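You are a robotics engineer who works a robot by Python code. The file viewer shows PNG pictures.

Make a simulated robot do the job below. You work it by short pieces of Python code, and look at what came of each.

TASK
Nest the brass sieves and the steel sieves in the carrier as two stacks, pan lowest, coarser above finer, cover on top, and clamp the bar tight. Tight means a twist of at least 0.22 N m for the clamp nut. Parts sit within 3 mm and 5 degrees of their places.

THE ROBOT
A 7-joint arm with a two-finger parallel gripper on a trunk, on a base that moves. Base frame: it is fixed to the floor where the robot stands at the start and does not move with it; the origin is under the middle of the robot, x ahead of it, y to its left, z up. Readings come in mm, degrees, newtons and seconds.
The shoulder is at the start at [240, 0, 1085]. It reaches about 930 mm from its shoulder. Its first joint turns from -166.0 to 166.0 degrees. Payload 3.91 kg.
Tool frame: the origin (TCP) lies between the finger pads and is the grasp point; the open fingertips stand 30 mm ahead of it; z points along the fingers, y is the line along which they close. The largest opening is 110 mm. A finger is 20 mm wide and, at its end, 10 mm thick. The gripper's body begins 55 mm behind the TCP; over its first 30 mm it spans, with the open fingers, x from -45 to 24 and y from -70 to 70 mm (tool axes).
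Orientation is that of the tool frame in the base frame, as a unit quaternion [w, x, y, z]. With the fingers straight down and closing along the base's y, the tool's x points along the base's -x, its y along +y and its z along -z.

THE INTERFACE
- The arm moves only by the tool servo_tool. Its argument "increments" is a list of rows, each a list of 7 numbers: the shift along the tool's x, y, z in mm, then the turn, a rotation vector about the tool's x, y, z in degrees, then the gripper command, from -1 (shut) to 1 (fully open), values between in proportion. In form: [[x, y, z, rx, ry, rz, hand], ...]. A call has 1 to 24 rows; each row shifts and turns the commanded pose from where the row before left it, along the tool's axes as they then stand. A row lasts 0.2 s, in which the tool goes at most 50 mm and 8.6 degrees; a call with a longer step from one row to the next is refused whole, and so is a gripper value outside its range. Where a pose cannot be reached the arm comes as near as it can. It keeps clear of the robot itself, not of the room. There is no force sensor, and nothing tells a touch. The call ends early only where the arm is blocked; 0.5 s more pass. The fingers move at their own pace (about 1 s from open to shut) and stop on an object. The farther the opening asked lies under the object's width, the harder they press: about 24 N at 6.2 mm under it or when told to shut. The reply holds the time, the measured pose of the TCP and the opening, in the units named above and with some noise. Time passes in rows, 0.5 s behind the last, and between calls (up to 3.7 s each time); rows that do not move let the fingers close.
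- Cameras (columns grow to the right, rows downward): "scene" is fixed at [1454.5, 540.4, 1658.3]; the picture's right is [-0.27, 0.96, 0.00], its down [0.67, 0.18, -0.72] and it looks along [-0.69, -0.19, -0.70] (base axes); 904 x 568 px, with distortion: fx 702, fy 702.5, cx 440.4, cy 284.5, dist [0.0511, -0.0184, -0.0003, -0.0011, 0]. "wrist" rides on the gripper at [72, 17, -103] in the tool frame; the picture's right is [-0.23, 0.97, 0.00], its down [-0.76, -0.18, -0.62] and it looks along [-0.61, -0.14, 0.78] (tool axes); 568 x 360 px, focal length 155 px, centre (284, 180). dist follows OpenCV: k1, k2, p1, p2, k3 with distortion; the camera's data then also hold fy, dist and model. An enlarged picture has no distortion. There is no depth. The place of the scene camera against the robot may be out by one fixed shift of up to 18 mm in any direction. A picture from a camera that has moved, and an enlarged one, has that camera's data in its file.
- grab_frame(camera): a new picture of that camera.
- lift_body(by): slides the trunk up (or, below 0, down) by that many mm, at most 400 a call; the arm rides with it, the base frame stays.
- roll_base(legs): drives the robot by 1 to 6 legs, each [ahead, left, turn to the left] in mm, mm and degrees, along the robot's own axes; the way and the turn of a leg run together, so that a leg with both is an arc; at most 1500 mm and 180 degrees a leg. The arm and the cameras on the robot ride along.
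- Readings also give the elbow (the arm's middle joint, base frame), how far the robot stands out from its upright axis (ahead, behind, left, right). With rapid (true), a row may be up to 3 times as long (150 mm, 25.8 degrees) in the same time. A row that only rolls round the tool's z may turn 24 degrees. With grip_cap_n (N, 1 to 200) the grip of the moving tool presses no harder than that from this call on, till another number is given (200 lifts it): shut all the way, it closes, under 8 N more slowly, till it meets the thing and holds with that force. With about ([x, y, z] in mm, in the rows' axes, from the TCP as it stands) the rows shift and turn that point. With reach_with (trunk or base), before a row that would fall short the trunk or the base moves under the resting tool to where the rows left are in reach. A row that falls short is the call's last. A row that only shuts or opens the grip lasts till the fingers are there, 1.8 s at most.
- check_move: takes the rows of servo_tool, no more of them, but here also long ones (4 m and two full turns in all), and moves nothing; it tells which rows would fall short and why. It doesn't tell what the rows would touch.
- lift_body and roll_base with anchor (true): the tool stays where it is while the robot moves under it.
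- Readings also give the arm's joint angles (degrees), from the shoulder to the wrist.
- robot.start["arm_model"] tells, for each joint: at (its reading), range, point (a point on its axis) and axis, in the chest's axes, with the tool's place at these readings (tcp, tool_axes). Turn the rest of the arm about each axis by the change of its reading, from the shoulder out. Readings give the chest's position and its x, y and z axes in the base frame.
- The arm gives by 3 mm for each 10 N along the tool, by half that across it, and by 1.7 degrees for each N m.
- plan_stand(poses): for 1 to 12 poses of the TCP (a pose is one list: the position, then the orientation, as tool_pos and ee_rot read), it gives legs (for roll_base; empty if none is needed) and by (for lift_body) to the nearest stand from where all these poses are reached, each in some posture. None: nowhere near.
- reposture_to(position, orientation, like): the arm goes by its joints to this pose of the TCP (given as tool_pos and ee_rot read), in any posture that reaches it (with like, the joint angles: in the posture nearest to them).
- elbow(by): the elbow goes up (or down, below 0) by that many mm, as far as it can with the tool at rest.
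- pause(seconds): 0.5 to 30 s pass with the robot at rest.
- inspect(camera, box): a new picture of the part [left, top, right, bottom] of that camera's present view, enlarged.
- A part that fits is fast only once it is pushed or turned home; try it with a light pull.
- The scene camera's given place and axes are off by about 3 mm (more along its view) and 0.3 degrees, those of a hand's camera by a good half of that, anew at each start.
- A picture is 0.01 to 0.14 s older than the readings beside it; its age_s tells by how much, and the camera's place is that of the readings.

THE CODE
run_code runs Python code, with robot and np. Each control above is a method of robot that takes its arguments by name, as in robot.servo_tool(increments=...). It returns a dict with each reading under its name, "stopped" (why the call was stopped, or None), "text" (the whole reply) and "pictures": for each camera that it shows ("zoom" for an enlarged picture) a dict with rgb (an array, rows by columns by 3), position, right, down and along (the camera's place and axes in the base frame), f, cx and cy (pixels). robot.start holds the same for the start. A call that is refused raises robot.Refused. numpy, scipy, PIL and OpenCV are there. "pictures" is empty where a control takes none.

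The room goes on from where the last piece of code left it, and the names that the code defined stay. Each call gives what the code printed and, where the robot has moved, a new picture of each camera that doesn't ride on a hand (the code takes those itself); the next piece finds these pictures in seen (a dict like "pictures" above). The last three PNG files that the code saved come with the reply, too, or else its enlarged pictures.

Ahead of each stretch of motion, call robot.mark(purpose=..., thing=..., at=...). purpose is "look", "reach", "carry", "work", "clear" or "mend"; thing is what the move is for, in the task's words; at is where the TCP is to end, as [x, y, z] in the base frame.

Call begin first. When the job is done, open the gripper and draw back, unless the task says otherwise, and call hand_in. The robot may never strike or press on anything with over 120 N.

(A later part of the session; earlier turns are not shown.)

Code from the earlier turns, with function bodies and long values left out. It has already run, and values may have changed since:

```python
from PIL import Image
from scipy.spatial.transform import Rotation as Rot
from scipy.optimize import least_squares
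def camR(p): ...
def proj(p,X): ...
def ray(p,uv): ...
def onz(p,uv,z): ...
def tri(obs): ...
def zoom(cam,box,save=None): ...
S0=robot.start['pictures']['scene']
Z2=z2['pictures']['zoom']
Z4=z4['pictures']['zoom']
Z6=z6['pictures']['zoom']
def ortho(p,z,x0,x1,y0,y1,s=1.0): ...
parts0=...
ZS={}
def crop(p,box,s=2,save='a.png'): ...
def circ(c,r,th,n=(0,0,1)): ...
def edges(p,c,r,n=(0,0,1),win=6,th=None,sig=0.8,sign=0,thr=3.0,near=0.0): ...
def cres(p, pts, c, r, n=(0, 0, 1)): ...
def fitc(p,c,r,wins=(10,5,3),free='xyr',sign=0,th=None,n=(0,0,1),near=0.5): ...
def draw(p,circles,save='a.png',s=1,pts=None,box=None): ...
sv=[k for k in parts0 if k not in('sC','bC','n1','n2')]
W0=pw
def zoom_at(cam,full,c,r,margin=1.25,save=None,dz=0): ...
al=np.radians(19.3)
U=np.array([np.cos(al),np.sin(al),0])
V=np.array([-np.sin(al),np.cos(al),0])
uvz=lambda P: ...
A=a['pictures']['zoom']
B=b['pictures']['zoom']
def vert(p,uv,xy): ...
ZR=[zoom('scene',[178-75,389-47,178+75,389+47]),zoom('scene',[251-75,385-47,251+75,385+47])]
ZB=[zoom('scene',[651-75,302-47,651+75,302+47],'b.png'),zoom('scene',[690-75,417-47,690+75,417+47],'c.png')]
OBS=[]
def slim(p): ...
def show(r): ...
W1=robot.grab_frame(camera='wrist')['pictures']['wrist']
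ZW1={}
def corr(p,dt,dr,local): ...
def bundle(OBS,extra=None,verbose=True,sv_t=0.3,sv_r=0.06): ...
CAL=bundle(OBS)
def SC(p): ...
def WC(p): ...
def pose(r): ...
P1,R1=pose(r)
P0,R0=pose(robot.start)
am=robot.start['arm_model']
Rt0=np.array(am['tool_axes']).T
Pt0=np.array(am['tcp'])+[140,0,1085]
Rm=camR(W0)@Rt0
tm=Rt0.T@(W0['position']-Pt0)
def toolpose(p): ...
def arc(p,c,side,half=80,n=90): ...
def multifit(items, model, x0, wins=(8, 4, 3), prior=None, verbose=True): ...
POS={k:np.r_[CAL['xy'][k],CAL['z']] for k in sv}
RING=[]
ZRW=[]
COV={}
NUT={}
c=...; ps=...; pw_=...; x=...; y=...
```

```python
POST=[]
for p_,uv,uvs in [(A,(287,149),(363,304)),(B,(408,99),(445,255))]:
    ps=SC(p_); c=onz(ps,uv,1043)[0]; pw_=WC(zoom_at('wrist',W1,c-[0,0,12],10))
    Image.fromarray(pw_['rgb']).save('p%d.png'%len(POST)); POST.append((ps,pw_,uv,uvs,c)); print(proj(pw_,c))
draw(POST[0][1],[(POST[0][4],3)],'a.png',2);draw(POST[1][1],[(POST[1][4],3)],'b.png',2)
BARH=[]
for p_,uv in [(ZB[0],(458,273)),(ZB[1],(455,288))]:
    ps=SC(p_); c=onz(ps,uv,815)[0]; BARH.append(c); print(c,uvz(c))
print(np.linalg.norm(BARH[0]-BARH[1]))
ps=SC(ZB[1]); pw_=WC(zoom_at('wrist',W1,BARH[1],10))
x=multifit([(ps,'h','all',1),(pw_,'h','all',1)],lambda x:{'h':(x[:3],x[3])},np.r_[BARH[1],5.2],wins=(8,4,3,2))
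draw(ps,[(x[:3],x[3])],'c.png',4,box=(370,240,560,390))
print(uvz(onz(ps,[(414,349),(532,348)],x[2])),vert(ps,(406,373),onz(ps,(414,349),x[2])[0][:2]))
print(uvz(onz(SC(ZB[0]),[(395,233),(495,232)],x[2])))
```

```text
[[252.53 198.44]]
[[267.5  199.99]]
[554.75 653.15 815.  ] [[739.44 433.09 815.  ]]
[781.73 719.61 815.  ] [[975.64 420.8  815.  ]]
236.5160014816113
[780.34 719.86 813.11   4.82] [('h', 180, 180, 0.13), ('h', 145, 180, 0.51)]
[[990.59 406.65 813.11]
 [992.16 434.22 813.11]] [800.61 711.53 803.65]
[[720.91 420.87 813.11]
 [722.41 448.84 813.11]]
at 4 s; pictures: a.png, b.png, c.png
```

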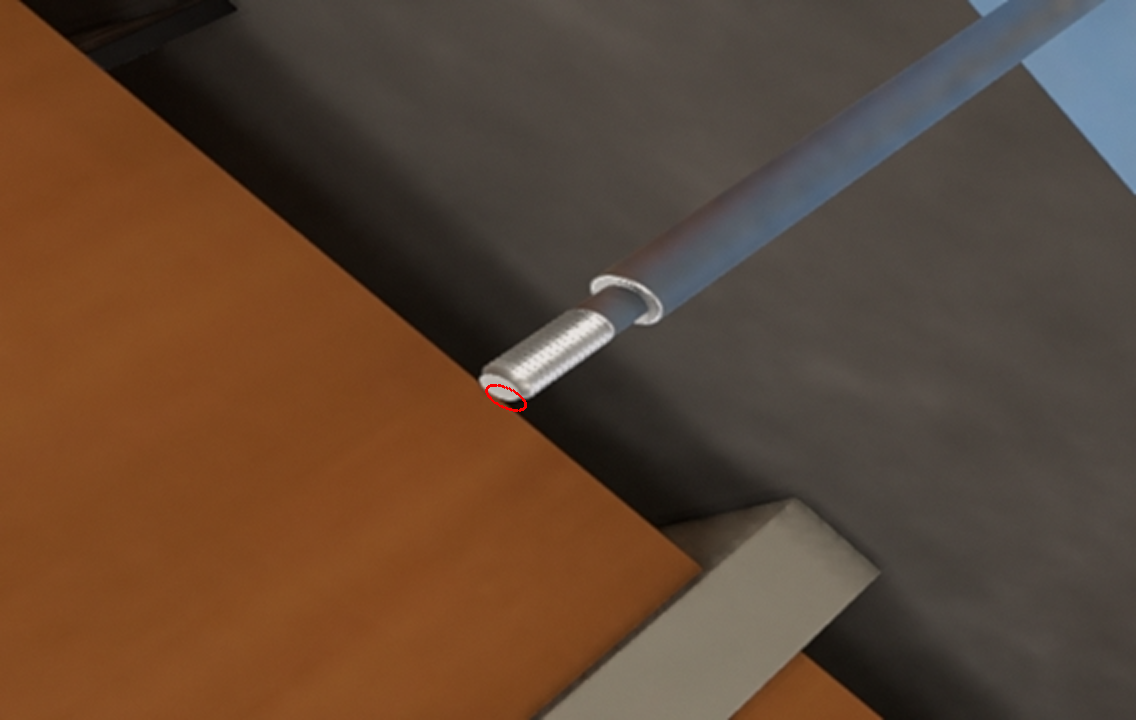

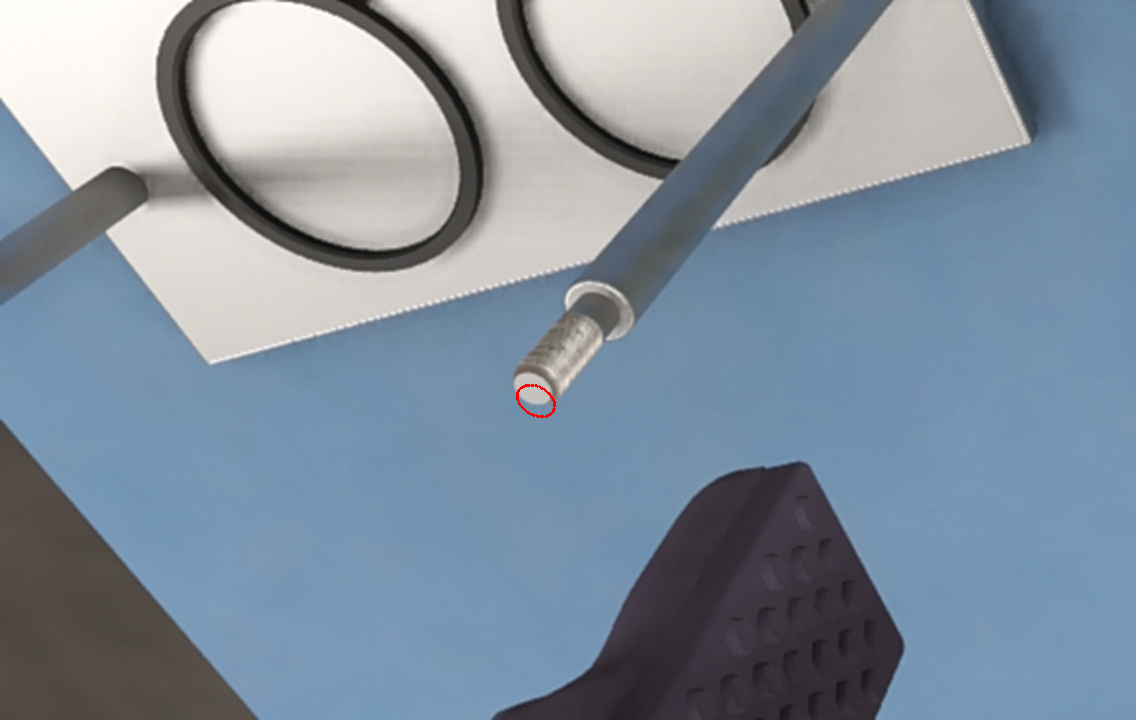

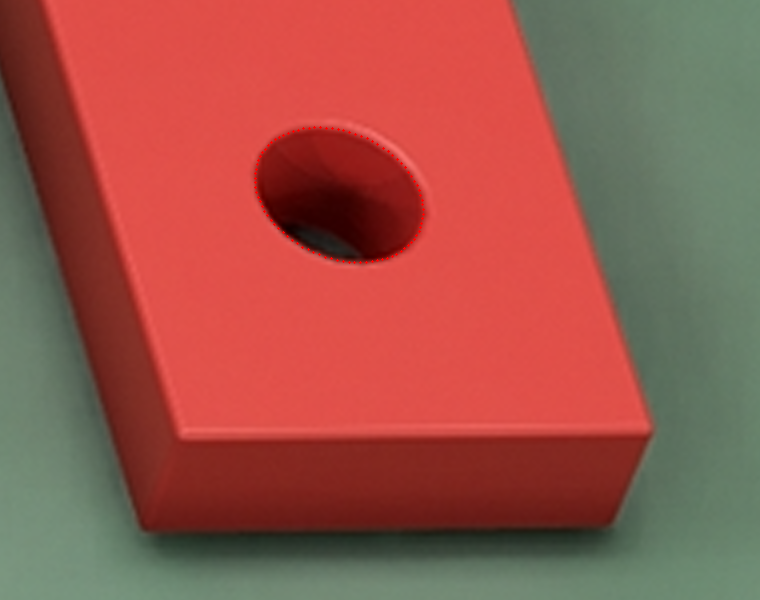

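```python
PT=[]
for (ps,pw_,uv,uvs,c),w_,ws in zip(POST,[(250,193.5),(266.5,193.5)],[(313,149),(299.5,155)]):
    t_=tri([(ps,uv),(pw_,w_)]); s_=tri([(ps,uvs),(pw_,ws)]); print(t_,s_); PT.append(t_[0])
print(uvz(np.array(PT)),np.linalg.norm(PT[0]-PT[1]),uvz(np.array([x[:3] for x in RING])))
def Rpsi(psi):
    a=al+np.radians(psi); c,s=np.cos(a),np.sin(a)
    return np.array([[-c,-s,0],[-s,c,0],[0,0,-1.]])
def psi_of(R): return np.degrees(np.arctan2(-R[1,0],-R[0,0])-al)
def XYZ(u,v,z): return u*U+v*V+np.array([0,0,z])
gw=lambda w: float(np.clip(2*w/110-1,-1,1))
P_,R_=toolpose(W1)
CMD=dict(p=P_.copy(),R=R_.copy(),psi=psi_of(R_),w=110.)
print(CMD)
def dense(way,start=None):
    # way: dicts p, psi, w, v (mm/s on the leg that ends here), r (corner blend at this point)
    st=start or CMD
    pts=[np.r_[st['p'],st['psi'],st['w']]]; vs=[]; rs=[0]
    for q in way:
        pts.append(np.r_[q['p'],q.get('psi',pts[-1][3]),q.get('w',pts[-1][4])]); vs.append(q.get('v',230)); rs.append(q.get('r',0))
    rs[-1]=0; pts=np.array(pts); n=len(way)
    L=[max(np.linalg.norm(pts[i+1,:3]-pts[i,:3]),abs(pts[i+1,3]-pts[i,3])*0.5,1e-6) for i in range(n)]
    fa=[0]*n; fb=[0]*n
    for i in range(n):
        a_,b_=rs[i]/L[i],rs[i+1]/L[i]; s=max(a_+b_,1); fa[i],fb[i]=a_/s,b_/s
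    D=[];Vv=[]
    for i in range(n):
        p0=pts[i]+(pts[i+1]-pts[i])*fa[i]; p1=pts[i+1]-(pts[i+1]-pts[i])*fb[i]
        m=max(int(L[i]*(1-fa[i]-fb[i])/0.5),2); t=np.linspace(0,1,m,endpoint=False)[:,None]
        D.append(p0+(p1-p0)*t);Vv.append(np.full(m,vs[i]))
        if i<n-1 and (fb[i]>0 or fa[i+1]>0):
            p2=pts[i+1]+(pts[i+2]-pts[i+1])*fa[i+1]; m=max(int((fb[i]*L[i]+fa[i+1]*L[i+1])/0.5),3); t=np.linspace(0,1,m,endpoint=False)[:,None]
            D.append((1-t)**2*p1+2*t*(1-t)*pts[i+1]+t**2*p2);Vv.append(np.full(m,max(vs[i],vs[i+1])))
    D=np.vstack(D+[pts[-1:]]);Vv=np.concatenate(Vv+[[vs[-1]]]).astype(float)
    return D,Vv
def timed(D,Vv,acc=450,wmax=40):
    dp=np.linalg.norm(np.diff(D[:,:3],axis=0),axis=1); da=np.abs(np.diff(D[:,3]))
    ds=np.maximum(np.maximum(dp,da*230/wmax),1e-9); v=Vv.copy(); v[0]=v[-1]=0
    for i in range(len(ds)): v[i+1]=min(v[i+1],np.sqrt(v[i]**2+2*acc*ds[i]))
    for i in range(len(ds)-1,-1,-1): v[i]=min(v[i],np.sqrt(v[i+1]**2+2*acc*ds[i]))
    T=np.r_[0,np.cumsum(2*ds/np.maximum(v[1:]+v[:-1],1e-6))]; n=max(int(np.ceil(T[-1]/0.2)),1)
    tt=np.linspace(0,T[-1],n+1)[1:]
    return np.stack([np.interp(tt,T,D[:,k]) for k in range(5)],1)
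TILT=dict(R=np.eye(3))
def rows_for(S,start=None):
    st=start or CMD; p=st['p'].copy();R=st['R'].copy(); rows=[]
    for s in S:
        R2=TILT['R']@Rpsi(s[3]); rv=np.degrees(Rot.from_matrix(R.T@R2).as_rotvec())
        rows.append([float(x) for x in np.r_[R.T@(s[:3]-p),rv,gw(s[4])]]); p=s[:3].copy();R=R2
    return rows
LOG=[]
def run(S,**kw):
    n=len(S); k=int(np.ceil(n/24)); r=None
    for ch in np.array_split(S,k) if k>1 else [S]:
        r=robot.servo_tool(increments=rows_for(ch),**kw); s=ch[-1]
        CMD.update(p=s[:3].copy(),R=TILT['R']@Rpsi(s[3]),psi=float(s[3]),w=float(s[4])); LOG.append({k:v for k,v in r.items() if k not in('pictures',)})
        if r['stopped']: print('STOPPED',r['text']); raise RuntimeError('stopped')
    return r
def plan(way,start=None,**k): return timed(*dense(way,start),**k)
def grip(w,**kw):
    r=robot.servo_tool(increments=[[0,0,0,0,0,0,gw(w)]],**kw); CMD['w']=w; LOG.append({k:v for k,v in r.items() if k!='pictures'})
    if r['stopped']: print('STOPPED',r['text'])
    return r
def gauge(r=None,pr=True):
    W=robot.grab_frame(camera='wrist')['pictures']['wrist']; P,R=toolpose(W)
    if pr:
        print('tcp uvz',uvz(P)[0],'err',P-CMD['p'],'rot err',np.degrees(Rot.from_matrix(R@CMD['R'].T).as_rotvec()))
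        if r: print(' w',r['width'],'J',r['joint angles'],'elbow',uvz(r['elbow'])[0],'read-gauge',np.array(r['tool_pos'])-P,'t',r['t'])
    return W,P,R
# clearance model
CAMBOX=[24,100,-18,52,-145,-78]
def handboxes(w):
    h=w/2
    return {'tip+':[-10,10,h,h+10,0,30],'tip-':[-10,10,-h-10,-h,0,30],'f+':[-11,11,h,h+15,-55,0],'f-':[-11,11,-h-15,-h,-55,0],
     'body':[-26,26,-max(62,h+15),max(62,h+15),-125,-55],'box':[-45,-24,-18,18,-105,-50],'cam':CAMBOX}
OB={k:(POS[k][:2],39,804,835) for k in sv}
for k in COV: OB[k]=(COV[k][:2],39,804,812.3); OB[k+'k']=(COV[k][:2],10,804,828.5)
for k in NUT: OB[k]=(NUT[k][:2],17,804,825.5)
for i in(0,1): OB['post%d'%i]=(PT[i][:2],6.5,813,1041)
def clear(S,skip=(),held=None,top=4,wfix=None,OBx=None):
    # held: (radius, z from, z to) in tool z
    res={}
    for s in S:
        R=Rpsi(s[3]); hb=handboxes(wfix or s[4])
        for k,(xy,r,z0,z1) in (OBx or OB).items():
            if k in skip: continue
            q=R.T@np.r_[xy-s[:2],0]; a_,b_=s[2]-z1,s[2]-z0
            if np.hypot(q[0],q[1])>260: continue
            def put(nm,d2,za,zb):
                dz=max(a_-zb,za-b_); d=np.hypot(max(d2,0),max(dz,0)) if (d2>0 or dz>0) else max(d2,dz)
                if d<res.get((k,nm),(1e9,))[0]: res[(k,nm)]=(d,uvz(s[:3])[0].round().tolist())
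            for nm,b in hb.items(): put(nm,np.hypot(max(b[0]-q[0],0,q[0]-b[1]),max(b[2]-q[1],0,q[1]-b[3]))-r,b[4],b[5])
            put('wrist',np.hypot(q[0],q[1])-r-42,-270,-125)
            if held: put('held',np.hypot(q[0],q[1])-r-held[0],held[1],held[2])
    o=sorted(res.items(),key=lambda kv:kv[1][0])[:top]
    print('clear',[(k,round(float(v[0]),1),v[1]) for k,v in o]); return o[0][1][0] if o else 999
ZG=12  # TCP over the rim
c=POS['bPAN']
way=[dict(p=c+[0,0,ZG+130],psi=-50,w=98,r=70),dict(p=c+[0,0,ZG+45])]
S=plan(way); print(len(S)); clear(S)
clear(plan([dict(p=c+[0,0,ZG])],start=dict(p=S[-1,:3],psi=-50,w=98)))
print(robot.check_move(increments=rows_for(S))['text'])
```

```text
(array([ 953.4 ,  -72.88, 1041.6 ]), [0.00017543465407740015, 0.0001754346541791969]) (array([ 953.26,  -73.08, 1012.57]), [0.019045752130727855, 0.01904575213089176])
(array([ 872.24,  149.51, 1041.39]), [0.17394371372508105, 0.17394371372510575]) (array([ 872.44,  149.65, 1012.51]), [0.019042470156267338, 0.0190424701562414])
[[ 875.73 -383.89 1041.6 ]
 [ 872.64 -147.18 1041.39]] 236.73679914682913 [[ 874.83 -317.86  818.58]
 [ 873.62 -213.49  818.59]]
{'p': array([ 778.98,  306.56, 1216.29]), 'R': array([[-0.95, -0.31, -0.  ],
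       [-0.31,  0.95, -0.  ],
       [ 0.  , -0.  , -1.  ]]), 'psi': np.float64(-1.1419527728598275), 'w': 110.0}
12
clear [(('bPAN', 'tip+'), 28.6, [1062.0, -3.0, 892.0]), (('bPAN', 'tip-'), 28.6, [1062.0, -3.0, 892.0]), (('s250', 'tip-'), 29.7, [1062.0, -3.0, 892.0]), (('b2.8', 'tip+'), 35.8, [1062.0, -3.0, 892.0])]
clear [(('bPAN', 'tip+'), 10.0, [1062.0, -3.0, 852.0]), (('bPAN', 'tip-'), 10.0, [1062.0, -3.0, 852.0]), (('s250', 'tip-'), 12.8, [1062.0, -3.0, 852.0]), (('bPAN', 'f+'), 15.5, [1062.0, -3.0, 847.0])]
would fall short: row 10 (row 10: joint 7 at its end (1 is at the shoulder); short by 27.0 mm and 1.0 degrees; another posture of the arm reaches the last pose; with reach_with the robot looks for a place from which the rows are in reach)
at 4 s; pictures: scene
```

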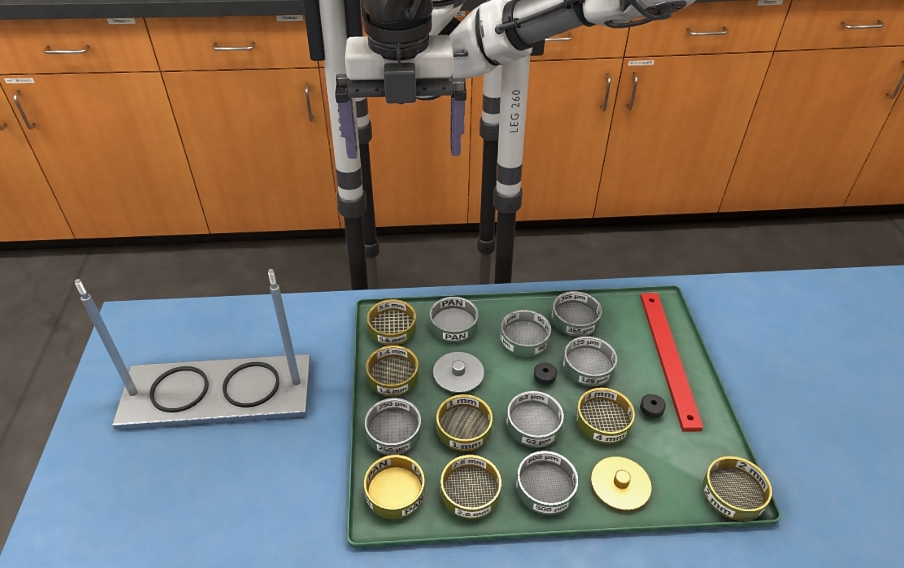

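```python
AX=np.array(am['axis']);AX/=np.linalg.norm(AX,axis=1,keepdims=True);PTS=np.array(am['point']);Q0=np.array(am['at']);RNG=np.array(am['range'])
hd=np.radians(18.1); CH=dict(p=np.array([239.4+140*np.cos(hd),173.4+140*np.sin(hd),1154.5]),R=Rot.from_euler('z',hd).as_matrix())
def fk(q):
    R=CH['R'].copy();t=CH['p'].copy(); pts=[];axs=[]
    for i in range(7):
        pts.append(R@PTS[i]+t);axs.append(R@AX[i])
        Ri=Rot.from_rotvec(AX[i]*np.radians(q[i]-Q0[i])).as_matrix(); t=t+R@(PTS[i]-Ri@PTS[i]);R=R@Ri
    return R@np.array(am['tcp'])+t,R@Rt0,np.array(pts),np.array(axs)
def ik(p,R,q,it=30):
    q=np.array(q,float)
    for _ in range(it):
        P,Rc,pts,axs=fk(q); e=np.r_[(p-P)/300,Rot.from_matrix(R@Rc.T).as_rotvec()]
        if np.abs(e).max()<1e-4: break
        J=np.vstack([np.cross(axs,P-pts).T/300,axs.T]); act=np.ones(7,bool)
        for _2 in range(3):
            dq=np.zeros(7);Ja=J[:,act]; dq[act]=np.degrees(Ja.T@np.linalg.solve(Ja@Ja.T+1e-4*np.eye(6),e))
            bad=((q>=RNG[:,1]-1e-6)&(dq>0))|((q<=RNG[:,0]+1e-6)&(dq<0))
            if not bad.any(): break
            act&=~bad
        q=np.clip(q+dq*min(1,8/np.abs(dq).max()),RNG[:,0],RNG[:,1])
    return q,np.abs(e).max()
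def sim(S,q):
    out=[]
    for s in S:
        q,e=ik(s[:3],Rpsi(s[3]),q); pts=fk(q)[2]
        # forearm distance to the post tops
        d=min(np.linalg.norm(pts[3]+(pts[5]-pts[3])*t-P) for t in np.linspace(0,1,15) for P in PT)
        out.append((q,e,d,pts[3]))
    return out
qn=np.array([-65.1,116.0,56.7,121.3,50.0,101.2,111.8]); print(fk(qn)[0],fk(qn)[2][3])
L_=np.r_[RING[0][:2],0];Rr_=np.r_[RING[1][:2],0]
st=dict(CMD);q=qn
for nm,way in [('pick',[dict(p=POS['bPAN']+[0,0,140],psi=-38,r=70),dict(p=POS['bPAN']+[0,0,12])]),
   ('L',[dict(p=POS['bPAN']+[0,0,260],r=100),dict(p=L_+[0,0,1100],psi=-50,r=50),dict(p=L_+[0,0,856])]),
   ('b2',[dict(p=L_+[0,0,1100],r=50),dict(p=POS['b2']+[0,0,200],psi=40,r=70),dict(p=POS['b2']+[0,0,12])]),
   ('R',[dict(p=POS['b2']+[0,0,260],r=100),dict(p=Rr_+[0,0,1100],psi=50,r=50),dict(p=Rr_+[0,0,856])]),
   ('sPAN',[dict(p=Rr_+[0,0,1100],r=50),dict(p=POS['sPAN']+[0,0,200],psi=45,r=70),dict(p=POS['sPAN']+[0,0,12])])]:
    S=plan(way,start=st); o=sim(S,q); q=o[-1][0]; st=dict(p=S[-1,:3],psi=S[-1,3],w=98)
    print(nm,q.round(),'maxerr',round(max(x[1] for x in o),4),'post',round(min(x[2] for x in o)),'elbow',uvz(o[-1][3])[0].round(),'J7max',max(x[0][6] for x in o).round())
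```

```text
[ 778.67  307.28 1216.81] [ 534.11  557.29 1329.72]
pick [-38.  86. 101.  91.  94.  79. 163.] maxerr 0.0 post 238 elbow [ 831.  267. 1122.] J7max 163.0
L [  1.  90. 104.  95.  91.  76. 133.] maxerr 0.0 post 61 elbow [ 882.   33. 1148.] J7max 163.0
b2 [-59.  85.  99.  50.  88.  80. 147.] maxerr 0.0001 post 67 elbow [ 744.  363. 1115.] J7max 147.0
R [-12. 102. 113. 111.  86.  64.  33.] maxerr 0.0001 post 46 elbow [ 878.  113. 1216.] J7max 147.0
sPAN [-92.  51. 106. 147. 125. 115.  81.] maxerr 0.0551 post 53 elbow [551. 352. 918.] J7max 81.0
at 4 s; pictures: none, as the robot has not moved
```

```python
def swing(p,psi,q,n=60):
    R=Rpsi(psi); q,e=ik(p,R,q,200); out=[]
    for sgn in(1,-1):
        qq=q.copy()
        for i in range(n):
            P,Rc,pts,axs=fk(qq); J=np.vstack([np.cross(axs,P-pts).T/300,axs.T]); nv=np.linalg.svd(J)[2][-1]; nv*=np.sign(nv[2])*sgn
            d=min(np.linalg.norm(pts[3]+(pts[5]-pts[3])*t-X) for t in np.linspace(0,1,15) for X in PT)
            out.append((qq.copy(),uvz(pts[3])[0],d))
            q2=qq+nv*6
            if (q2<RNG[:,0]).any() or (q2>RNG[:,1]).any(): break
            qq,e=ik(p,R,q2)
    out.sort(key=lambda o:o[0][2]); return out
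for nm,p,psi in [('bPAN',POS['bPAN']+[0,0,12],40),('L0',L_+[0,0,856],-50),('Lhi',L_+[0,0,1100],-50),('R0',Rr_+[0,0,856],50),('sPAN',POS['sPAN']+[0,0,12],45),('b2',POS['b2']+[0,0,12],45),('nutL',PT[0]+[0,0,30],0),('nutR',PT[1]+[0,0,30],0)]:
    o=swing(p,psi,np.array([-30,100,110,100,90,70,80.])); print(nm)
    for i in np.unique(np.linspace(0,len(o)-1,6).astype(int)): print('   ',o[i][0].round(),o[i][1].round(),round(o[i][2]))
```

```text
bPAN
    [-31.  48.  58.  91. 136. 114. 101.] [782. 191. 928.] 227
    [-37.  60.  75.  91. 121. 104.  93.] [800. 237. 983.] 235
    [-39.  78.  93.  91. 102.  87.  86.] [ 822.  267. 1076.] 238
    [-35.  95. 111.  91.  85.  69.  85.] [ 839.  254. 1176.] 238
    [-28. 108. 126.  91.  69.  55.  89.] [ 846.  214. 1246.] 238
    [-17. 118. 145.  91.  48.  43.  99.] [ 847.  151. 1299.] 234
L0
    [  6.  50.  62.  95. 132. 114. 148.] [802.  13. 934.] 54
    [  0.  63.  78.  95. 117. 103. 140.] [846.  37. 996.] 19
    [ -1.  81.  95.  95.  99.  85. 134.] [ 878.   42. 1096.] 38
    [  3.  96. 110.  95.  85.  70. 133.] [ 879.   23. 1182.] 69
    [ 11. 112. 128.  95.  67.  53. 138.] [ 852.  -21. 1267.] 69
    [ 23. 121. 147.  95.  46.  41. 149.] [ 810.  -71. 1317.] 69
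Lhi
    [  4.  89.  67.  92.  90. 113. 133.] [ 879.   15. 1165.] 177
    [  2.  95.  73.  92.  84. 107. 134.] [ 879.   27. 1197.] 201
    [  0. 101.  79.  92.  78. 101. 135.] [ 874.   36. 1231.] 224
    [ -1. 110.  87.  92.  70.  92. 137.] [ 860.   43. 1281.] 252
    [ -1. 113.  90.  92.  67.  89. 138.] [ 853.   43. 1298.] 260
    [ -0. 122.  99.  92.  58.  81. 142.] [ 830.   39. 1342.] 272
R0
    [-16.  52.  77. 111. 123. 113.  46.] [812. 122. 940.] 15
    [-18.  65.  87. 111. 112. 101.  39.] [ 847.  143. 1006.] 14
    [-17.  83.  99. 111. 100.  84.  34.] [ 875.  146. 1103.] 30
    [-14.  96. 109. 111.  91.  70.  33.] [ 881.  127. 1182.] 41
    [ -7. 111. 122. 111.  78.  54.  35.] [ 867.   83. 1268.] 55
    [  4. 123. 137. 111.  64.  40.  41.] [ 837.   29. 1327.] 62
sPAN
    [-91.  54. 106. 147. 123. 112.  79.] [557. 364. 934.] 265
    [-89.  60. 107. 147. 120. 107.  76.] [568. 384. 964.] 265
    [-87.  66. 108. 147. 117. 101.  72.] [581. 400. 998.] 265
    [-85.  72. 109. 147. 115.  95.  70.] [ 595.  413. 1034.] 265
    [-82.  79. 110. 147. 113.  89.  67.] [ 610.  421. 1072.] 265
    [-80.  85. 112. 147. 111.  82.  64.] [ 627.  423. 1112.] 265
b2
    [-42.  57.  20.  50. 162. 105. 160.] [774. 281. 989.] 443
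    [-51.  62.  45.  50. 140. 101. 152.] [ 754.  317. 1010.] 480
    [-58.  73.  73.  50. 114.  92. 144.] [ 742.  351. 1057.] 515
    [-59.  83.  96.  50.  91.  81. 142.] [ 743.  363. 1109.] 530
    [-56.  93. 119.  50.  68.  71. 144.] [ 757.  355. 1159.] 528
    [-48. 102. 145.  50.  40.  61. 151.] [ 783.  326. 1202.] 508
nutL
    [ 15.  84.  64.  81. 100. 114.  87.] [ 860.  -51. 1135.] 124
    [ 12.  92.  74.  81.  91. 106.  86.] [ 865.  -36. 1177.] 161
    [ 11. 100.  84.  81.  81.  98.  87.] [ 862.  -27. 1222.] 197
    [ 10. 108.  93.  81.  71.  90.  89.] [ 851.  -23. 1266.] 229
    [ 11. 114. 100.  81.  65.  85.  91.] [ 840.  -24. 1294.] 235
    [ 14. 124. 114.  81.  52.  76.  96.] [ 811.  -34. 1342.] 235
nutR
    [-24.  86.  68. 117.  83. 111.  85.] [ 868.  188. 1141.] 218
    [-26.  93.  72. 117.  79. 104.  86.] [ 863.  202. 1182.] 227
    [-28. 100.  77. 117.  75.  97.  88.] [ 853.  210. 1223.] 233
    [-30. 107.  81. 117.  71.  90.  90.] [ 841.  213. 1265.] 235
    [-31. 114.  85. 117.  66.  83.  92.] [ 825.  210. 1305.] 235
    [-31. 121.  89. 117.  61.  77.  96.] [ 807.  202. 1342.] 235
at 4 s; pictures: none, as the robot has not moved
```

```python
c=POS['bPAN']
way=[dict(p=c+[0,0,ZG+130],psi=46,w=98,r=70),dict(p=c+[0,0,ZG+45])]
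S=plan(way); clear(S)
clear(plan([dict(p=c+[0,0,ZG])],start=dict(p=S[-1,:3],psi=46,w=98)))
ck=robot.check_move(increments=rows_for(S))['text']; print(ck)
assert 'every row' in ck
robot.mark(purpose='reach',thing='brass pan',at=[float(x) for x in c+[0,0,ZG]])
r=run(S); W2,P,R=gauge(r)
Image.fromarray(W2['rgb']).resize((1136,720),Image.LANCZOS).save('a.png')
G2=zoom('scene',[270,230,650,530],'b.png')
```

```text
clear [(('bPAN', 'tip+'), 28.6, [1062.0, -3.0, 892.0]), (('bPAN', 'tip-'), 28.6, [1062.0, -3.0, 892.0]), (('s250', 'tip+'), 31.9, [1062.0, -3.0, 892.0]), (('b2.8', 'tip+'), 38.4, [1062.0, -3.0, 892.0])]
clear [(('bPAN', 'tip+'), 10.0, [1062.0, -3.0, 852.0]), (('bPAN', 'tip-'), 10.0, [1062.0, -3.0, 852.0]), (('bPAN', 'f+'), 15.5, [1062.0, -3.0, 847.0]), (('bPAN', 'f-'), 15.5, [1062.0, -3.0, 847.0])]
every row is in reach
tcp uvz [1060.67   -1.42  890.53] err [-1.47  0.68 -1.3 ] rot err [ 0.19  0.21 -0.07]
 w 98.0 J [-37.5, 95.5, 104.0, 92.6, 85.0, 76.1, 79.0] elbow [ 834.91  262.29 1180.9 ] read-gauge [1.67 0.58 0.57] t 6.7
at 7 s; pictures: scene, a.png, b.png
```

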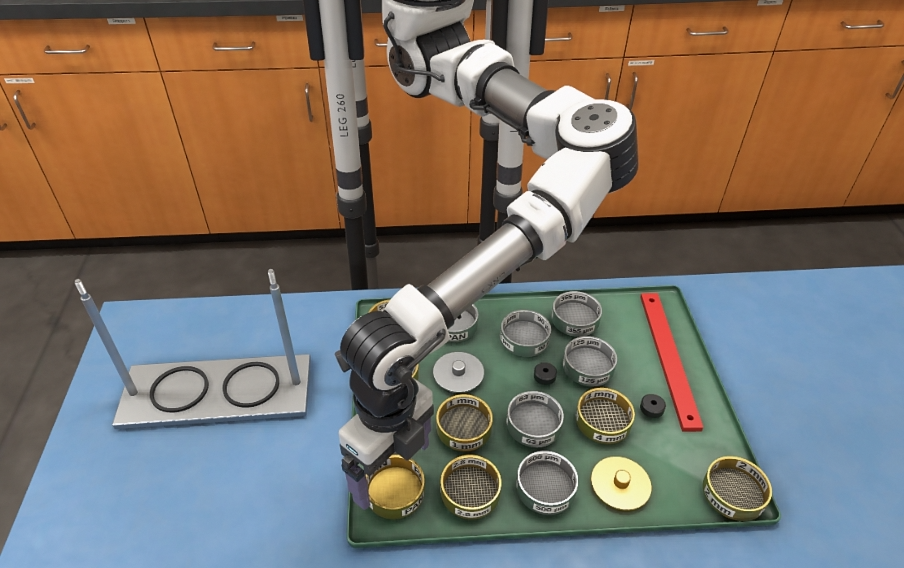

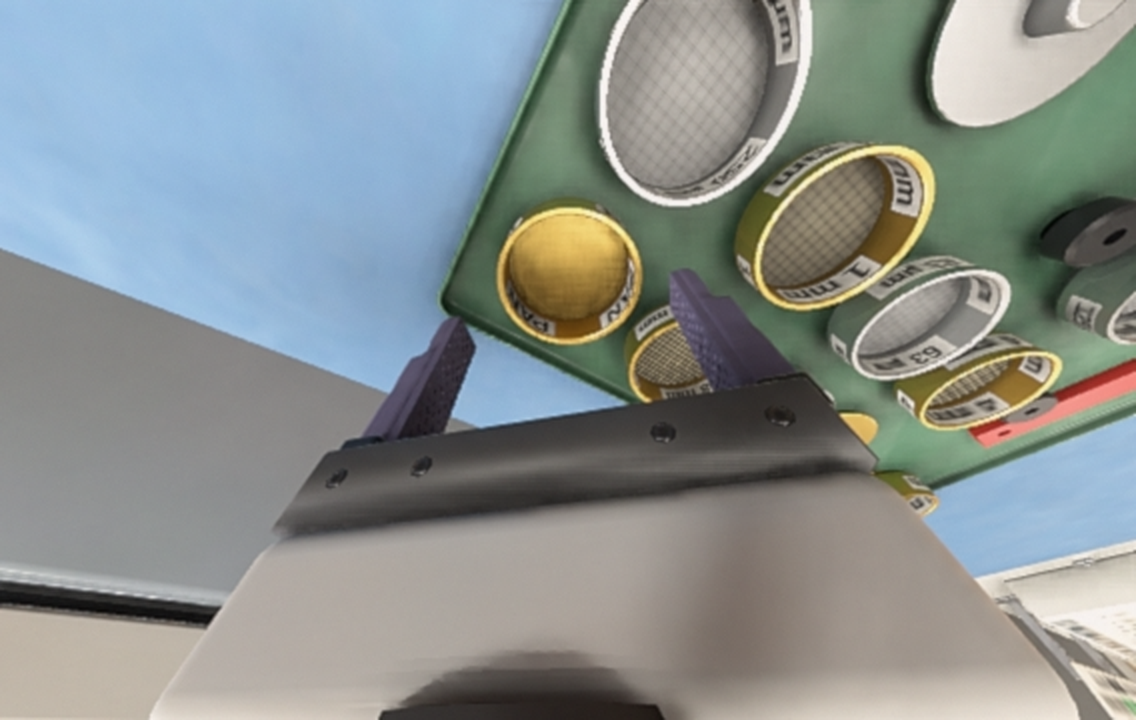

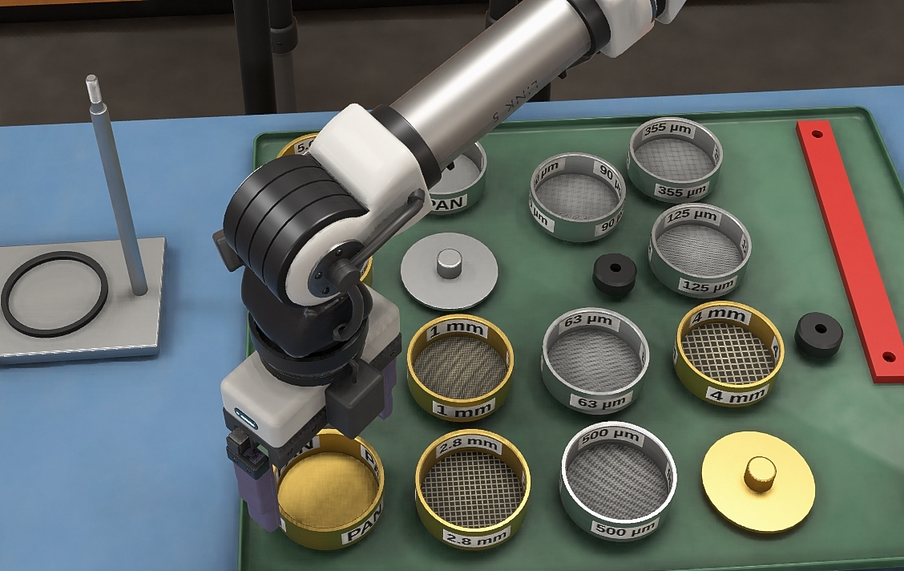

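```python
def addview(vid,W,names,side={}):
    for k in names:
        c=POS[k]; p=zoom_at('wrist',W,c,39.1)
        f=fitc(WC(p),c,39.1,wins=(12,6,3),sign=-1,free='xyr'); print(k,f['c']-c,round(f['r'],2),f['N'],round(f['rms'],2))
        OBS.append((vid,'wrist',slim(p),k,f['pts']))
addview(3,W2,['bPAN','s250','b1','s63'])
CAL=bundle(OBS)
G=zoom('scene',[320,275,490,425])
q=np.array(r['joint angles']); Pk,Rk,pts,axs=fk(q); print(Pk,P)
pts=pts+(P-Pk)
fd=(pts[3]-pts[5]);fd/=np.linalg.norm(fd)
cir=[(pts[5]+axs[5]*35,37,axs[5]),(pts[5]-axs[5]*35,37,axs[5]),(pts[5]+axs[4]*-100,27,axs[4]),(P+[0,0,130],38)]
draw(SC(G),cir,'a.png',2,pts=proj(SC(G),[W2['position'],pts[5],pts[5]+axs[5]*50]),box=(100,0,800,571))
print(axs[4],fd)
```

```text
bPAN [-2.33  1.61  0.  ] 39.41 180 0.11
s250 [-2.9  1.4  0. ] 39.41 129 0.13
b1 [-3.09  2.04  0.  ] 39.44 180 0.15
s63 [-3.38  2.85  0.  ] 39.46 180 0.22
rms 0.43027608950211643
st [-7.22 -4.05 -6.93]
sr [-0.24  0.19  0.15]
wt [-1.27 -2.22 -1.77]
wr [ 0.01 -0.17  0.05]
z 835.915
r 38.997
dr [-0.08 -0.26]
sd [0.92 1.12 1.81 0.01 0.01 0.07 0.55 1.21 1.39 0.04 0.05 0.06 1.77 0.04 0.05 0.03 0.53 0.51]
{1: [0.05, 0.23, -0.17, -0.01, 0.0, 0.04], 2: [-0.19, -0.19, 0.34, 0.06, -0.02, -0.02], 3: [0.14, -0.03, -0.13, -0.03, -0.01, 0.0]}
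[1002.48  350.    890.35] [1001.53  349.22  890.53]
[ 0.79 -0.57 -0.24] [-0.84  0.49  0.24]
at 7 s; pictures: a.png
```

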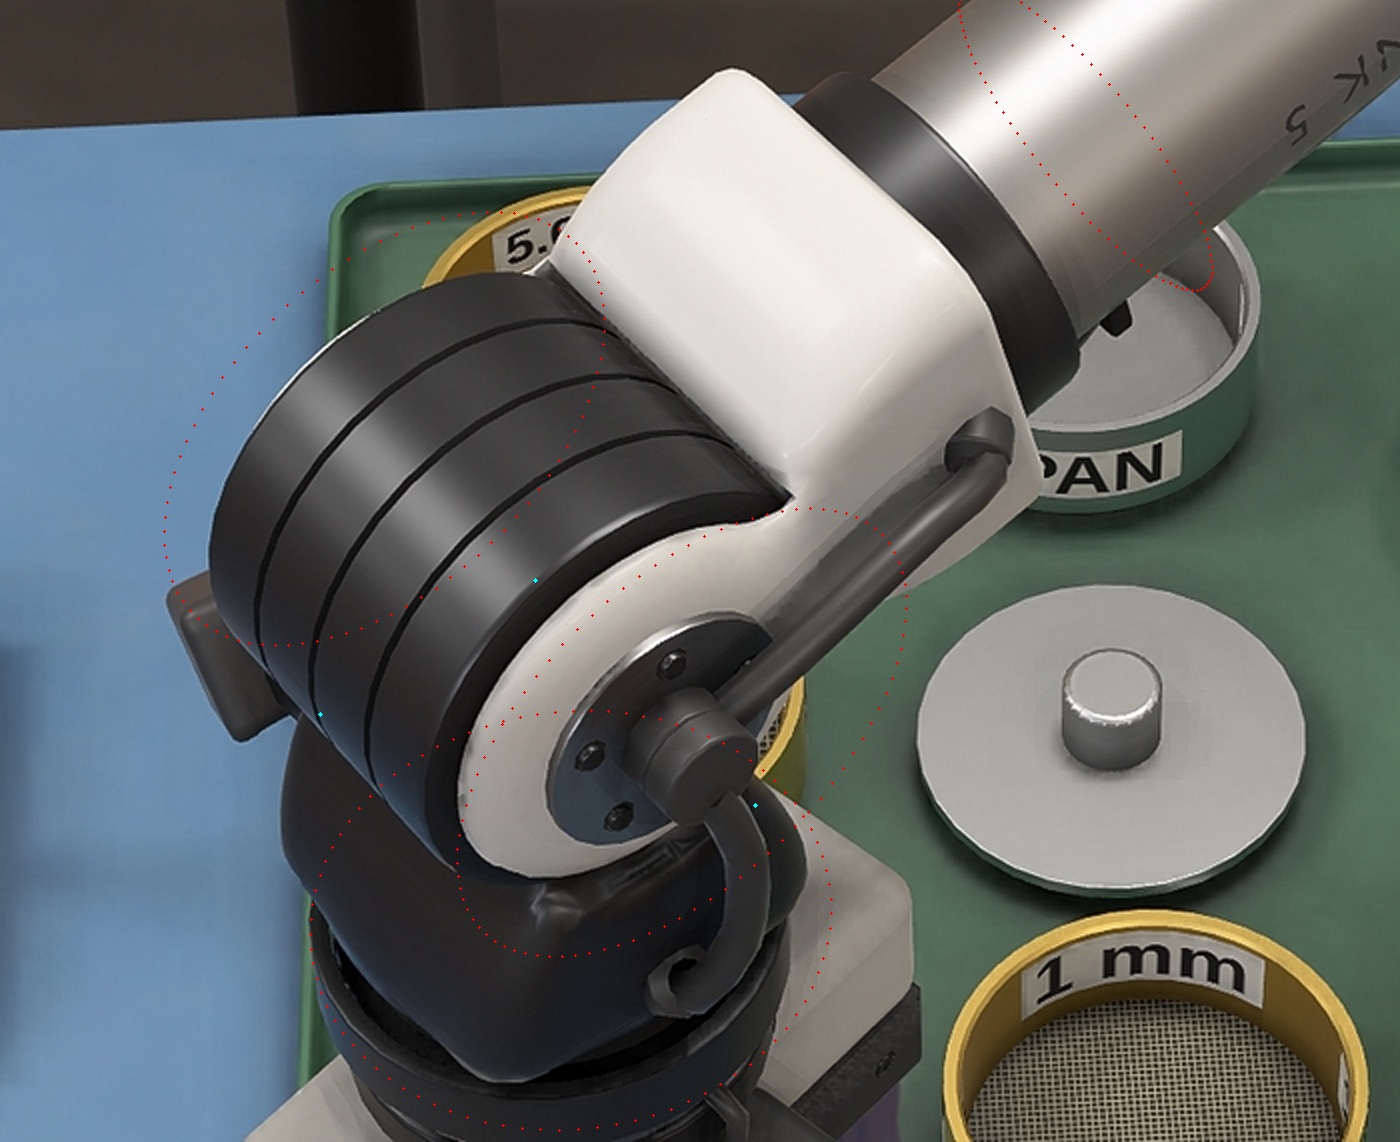

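```python
CAMBOX[:]=[24,96,-6,42,-135,-85]
def remeasure():
    global POS,RING,PT,COVP,NUTP
    POS={k:np.r_[CAL['xy'][k],CAL['z']] for k in sv}
    for i in(0,1):
        ps=SC(ZR[i]); pw_=WC(RAWR[i])
        RING[i]=multifit([(ps,'t','far',1),(ps,'b','near',1),(pw_,'t','far',1),(pw_,'b','near',1)],
          lambda x:{'t':(x[:3],x[3]),'b':(x[:3]-[0,0,x[4]],x[3])},RING[i],wins=(14,8,4,3))
    PT=[tri([(SC(p_),uv),(WC(pw_),w_)])[0] for p_,uv,pw_,w_ in zip([A,B],[(287,149),(408,99)],RAWP,[(250,193.5),(266.5,193.5)])]
    COVP={k:onz(SC(ZS[k]),COVUV[k],CAL['z']-22.7)[0] for k in COV}
    NUTP={k:onz(SC(ZS[k]),NUTUV[k],CAL['z']-9.4)[0] for k in NUT}
    for k in sv:
        if k in OB: OB[k]=(POS[k][:2],39,804,836)
    for k in COV:
        if k in OB: OB[k]=(COVP[k][:2],39,804,813.3); OB[k+'k']=(COVP[k][:2],10,804,829.5)
    for k in NUT: OB[k]=(NUTP[k][:2],17,804,826.5)
    for i in(0,1): OB['post%d'%i]=(PT[i][:2],6.5,813,1043)
def raw(p,W):
    q=dict(p)
    for k in('position','right','down','along'): q[k]=W[k]
    return q
RAWR=[raw(p,W1) for p in ZRW]; RAWP=[raw(P_[1],W1) for P_ in POST]
old=lambda p:corr(p,np.array([-3.06,-1.66,-6.06]),np.array([-0.24,0.19,0.2]),False)
COVUV={k:proj(old(ZS[k]),COV[k][:3])[0] for k in COV}; NUTUV={k:proj(old(ZS[k]),NUT[k][:3])[0] for k in NUT}
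remeasure(); print(POS['bPAN'],P,PT,COVP,NUTP)
BIAS=P-CMD['p']
c=POS['bPAN']
S=plan([dict(p=c+[0,0,ZG]-BIAS,v=120)]); clear(S)
r=run(S); r=grip(68); W3,P,R=gauge(r)
def inhand(W,c0=(0,0,ZG),r0=39.0,save=None,sign=-1,free='xyzn',wins=(14,8,4,3)):
    P,R=toolpose(W); c=P+R@np.array(c0,float); p=zoom_at('wrist',W,c,r0,1.15); q=WC(p)
    f=fitc(q,c,r0,wins=wins[:2],sign=sign,free='xyz'); f=fitc(q,f['c'],r0+0.05,wins=wins[2:],sign=sign,free=free)
    print('in hand',R.T@(f['c']-P),'world',f['c'],'tilt',np.degrees(f['n'][:2]),f['N'],round(f['rms'],2))
    if save: draw(q,[(f['c'],r0,f['n'])],save,2)
    return f,R.T@(f['c']-P)
f,h=inhand(W3,save='a.png')
```

```text
[927.42 -11.31 819.95  40.91   5.12] [('t', 90, 90, 0.15), ('b', 90, 90, 0.18), ('t', 90, 90, 0.19), ('b', 90, 90, 0.39)]
[891.98  86.56 819.94  40.93   5.11] [('t', 90, 90, 0.15), ('b', 90, 90, 0.16), ('t', 72, 74, 0.23), ('b', 73, 76, 0.36)]
[999.72 347.02 835.91] [1001.53  349.22  890.53] [array([ 950.01,  -73.15, 1042.4 ]), array([ 869.26,  148.7 , 1042.16])] {'sC': array([783.71, 377.58, 813.21]), 'bC': array([907.95, 632.26, 813.21])} {'n1': array([757.56, 505.81, 826.51]), 'n2': array([774.91, 664.74, 826.51])}
clear [(('bPAN', 'tip+'), 8.3, [1060.0, -4.0, 855.0]), (('bPAN', 'tip-'), 11.6, [1059.0, -4.0, 849.0]), (('bPAN', 'f+'), 15.6, [1059.0, -4.0, 849.0]), (('s250', 'tip+'), 17.3, [1059.0, -4.0, 849.0])]
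tcp uvz [1059.27   -5.07  848.61] err [ 0.23 -1.02 -0.6 ] rot err [ 0.11  0.26 -0.15]
 w 77.0 J [-36.5, 92.2, 107.1, 91.4, 88.1, 73.1, 78.6] elbow [ 836.85  256.63 1156.8 ] read-gauge [1.28 2.08 0.39] t 8.9
in hand [ 0.59 -1.9  12.5 ] world [1002.84  344.01  836.11] tilt [-0.07 -0.01] 170 0.21
at 9 s; pictures: scene, a.png
```

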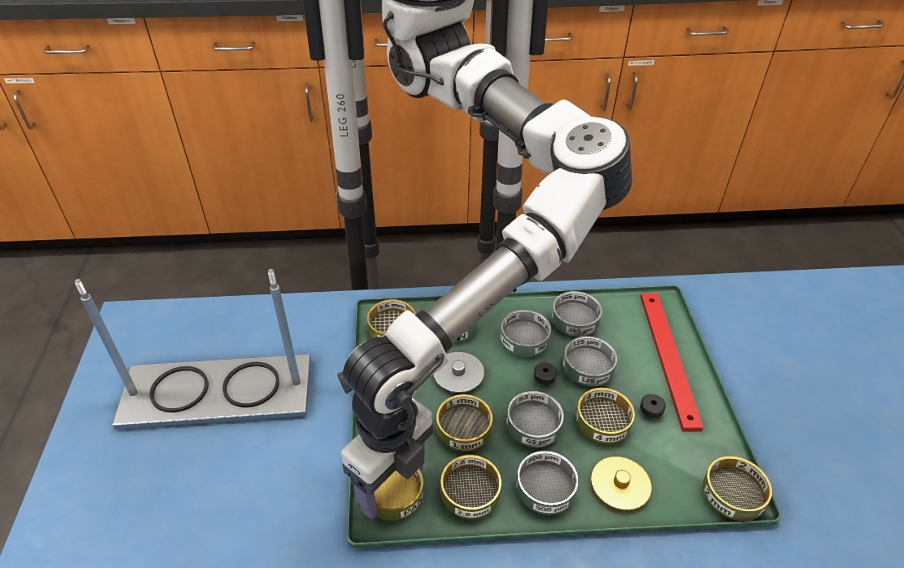

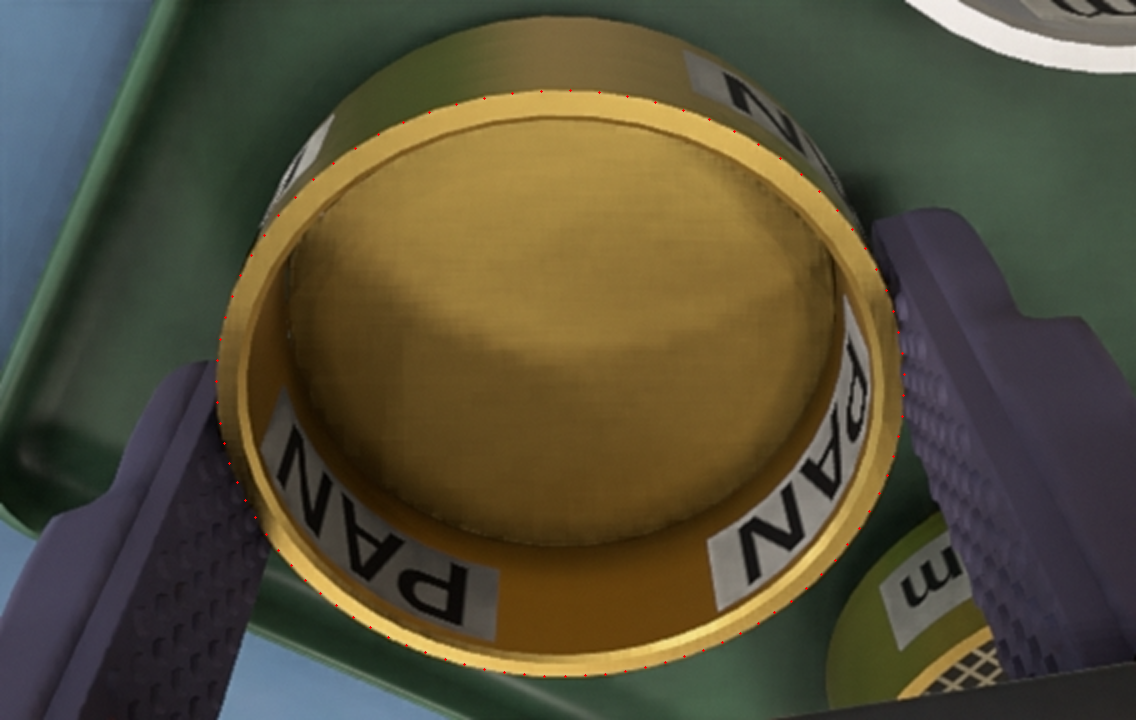

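```python
ps=SC(zoom_at('scene',S0,f['c'],39,1.3))
g=fitc(ps,f['c'],39.02,wins=(14,8,4,3),sign=-1,free='xy',th=arc(ps,f['c'],'near',90)); print('scene',g['c'],g['N'],g['rms'],'moved',g['c']-POS['bPAN'])
draw(ps,[(g['c'],39)],'a.png',1)
addview(4,W3,['b1','s63','b4'])
for st_ in (0.3,1.0):
    m=bundle(OBS,sv_t=st_,sv_r=0.08)
    print('wt in tool',m['wt']@Rm)
Image.fromarray(W3['rgb']).resize((1136,720),Image.LANCZOS).save('b.png')
```

```text
scene [1002.17  346.03  836.11] 48 0.12512011419300315 moved [ 2.45 -0.99  0.19]
b1 [ 0.76 -1.6   0.  ] 39.15 180 0.14
s63 [ 0.86 -1.32  0.  ] 39.14 180 0.16
b4 [ 0.82 -1.02  0.  ] 39.15 148 0.15
rms 0.44951270773666063
st [-6.16 -4.22 -6.73]
sr [-0.24  0.19  0.14]
wt [-1.27 -1.46 -1.27]
wr [ 0.02 -0.16  0.06]
z 836.008
r 38.997
dr [-0.1  -0.26]
sd [0.96 1.14 1.55 0.01 0.01 0.07 0.56 1.07 1.21 0.04 0.06 0.06 1.49 0.04 0.04 0.03 0.61 0.55]
{1: [0.06, 0.33, -0.11, 0.0, 0.0, 0.02], 2: [-0.16, -0.37, 0.41, 0.06, -0.01, -0.03], 3: [0.54, -0.88, -0.1, -0.03, -0.01, -0.02], 4: [-0.35, 1.09, -0.13, -0.0, -0.02, 0.07]}
wt in tool [ 2.17 -0.8  -0.08]
rms 0.4317669894459246
st [-5.9  -3.91 -6.92]
sr [-0.24  0.19  0.12]
wt [-0.73 -0.83 -0.79]
wr [ 0.02 -0.15  0.05]
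z 836.17
r 38.979
dr [-0.1  -0.27]
sd [1.91 1.8  1.77 0.01 0.01 0.11 0.99 1.12 1.18 0.04 0.08 0.09 1.52 0.08 0.04 0.03 0.97 0.99]
{1: [-0.33, 0.84, -0.17, 0.0, 0.0, 0.02], 2: [-0.4, -0.34, 0.34, 0.06, -0.01, -0.03], 3: [0.88, -1.27, -0.04, -0.03, -0.01, -0.02], 4: [-0.03, 0.72, -0.06, -0.0, -0.02, 0.07]}
wt in tool [ 1.28 -0.45 -0.1 ]
at 9 s; pictures: a.png, b.png
```

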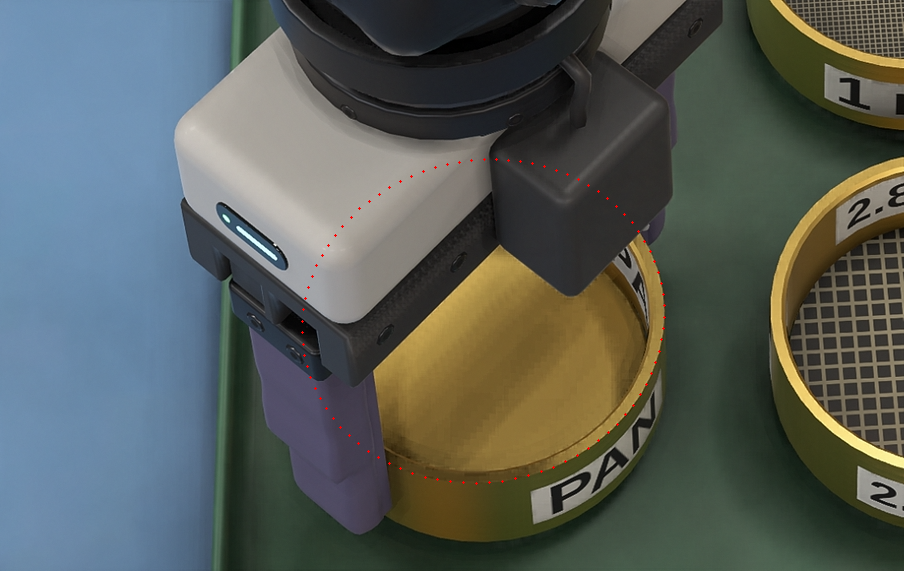

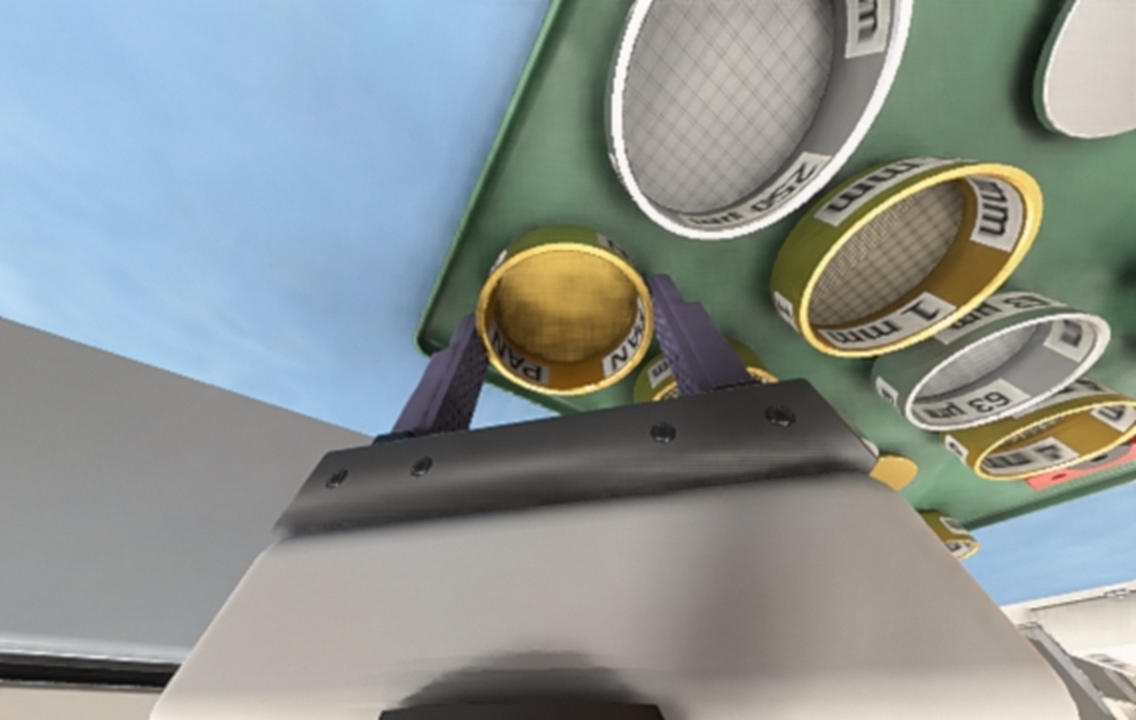

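```python
CAL=bundle(OBS,sv_t=0.8,sv_r=0.06,verbose=False,extra=lambda m:np.array([((m['wt']@Rm)[1]-1.2)/0.6]))
print(CAL['wt']@Rm,CAL['st'],CAL['z'],CAL['r']); remeasure()
def lagged(S,start=None,tau=0.18):
    st=start or CMD; x=np.r_[st['p'],st['psi'],st['w']]; S2=np.vstack([x,S,np.repeat(S[-1:],3,0)]); out=[]; ref=[]
    for i in range(len(S2)-1):
        for t in(.25,.5,.75,1):
            u=S2[i]+(S2[i+1]-S2[i])*t; x=x+(u-x)*(1-np.exp(-0.05/tau)); out.append(x.copy()); ref.append(u)
    return np.vstack([out[::2],ref[1::2]])
def forearm(S,q):
    best=(1e9,)
    for s in S:
        q,e=ik(s[:3],Rpsi(s[3]),q); _,_,pts,axs=fk(q); d=-axs[4]; w=pts[5]
        for X in PT:
            for t,rad in [(0,36),(20,36),(40,38),(60,38),(75,36)]+[(t,34) for t in range(95,260,20)]+[(t,48) for t in range(260,380,25)]:
                y=w+d*t; dd=np.hypot(np.linalg.norm(y[:2]-X[:2]),max(y[2]-X[2],0))-rad-4
                if dd<best[0]: best=(round(dd,1),t,uvz(s[:3])[0].round().tolist(),round(pts[3][2]))
    print('forearm',best,'end J',q.round(),'e',round(e,4)); return best[0],q
def arcway(p0,p1,psi1,z1,z2,r1,r2,w=None,vend=150):
    a_=dict(p=np.r_[p0[:2],z1],r=r1); b_=dict(p=np.r_[p1[:2],z2],psi=psi1,r=r2)
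    if w: b_['w']=w
    return [a_,b_,dict(p=np.array(p1,float),v=vend)]
del OB['bPAN']
SEAT={'L':np.array(RING[0][:3]),'R':np.array(RING[1][:3])}
HELD=(39,12,44)
tgt=SEAT['L']+[0,0,25+12.5+14]
qn=np.array(r['joint angles'])
for z1,z2,r1,r2 in [(1115,1115,200,70),(1080,1125,170,70)]:
    S=plan(arcway(CMD['p'],tgt,55,z1,z2,r1,r2)); print(len(S)); clear(lagged(S),held=HELD); forearm(S,qn)
print(robot.check_move(increments=rows_for(S[::2]))['text'])
```

```text
[ 1.54  0.62 -0.11] [-7.49 -3.66 -7.57] 836.5319367121821 38.93006915307064
[928.1   -9.44 821.13  40.84   5.05] [('t', 90, 90, 0.15), ('b', 90, 90, 0.17), ('t', 90, 90, 0.47), ('b', 90, 90, 0.18)]
[892.75  88.21 821.13  40.85   5.1 ] [('t', 90, 90, 0.15), ('b', 90, 90, 0.19), ('t', 71, 73, 0.59), ('b', 73, 76, 0.16)]
21
clear [(('s250', 'held'), 16.2, [1059.0, -4.0, 876.0]), (('post0', 'wrist'), 17.1, [873.0, -316.0, 908.0]), (('post0', 'held'), 20.1, [873.0, -316.0, 1028.0]), (('post0', 'body'), 20.7, [873.0, -316.0, 983.0])]
forearm (np.float64(34.2), 0, [873.0, -316.0, 873.0], 1203) end J [  2. 100. 111.  96.  82.  69.  28.] e 0.0
21
clear [(('s250', 'held'), 16.2, [1059.0, -4.0, 876.0]), (('post0', 'wrist'), 17.1, [873.0, -316.0, 908.0]), (('post0', 'held'), 20.1, [873.0, -316.0, 1027.0]), (('post0', 'body'), 20.7, [873.0, -316.0, 983.0])]
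forearm (np.float64(34.2), 0, [873.0, -316.0, 873.0], 1202) end J [  2.  99. 110.  96.  82.  69.  28.] e 0.0
every row is in reach
at 9 s; pictures: scene
```

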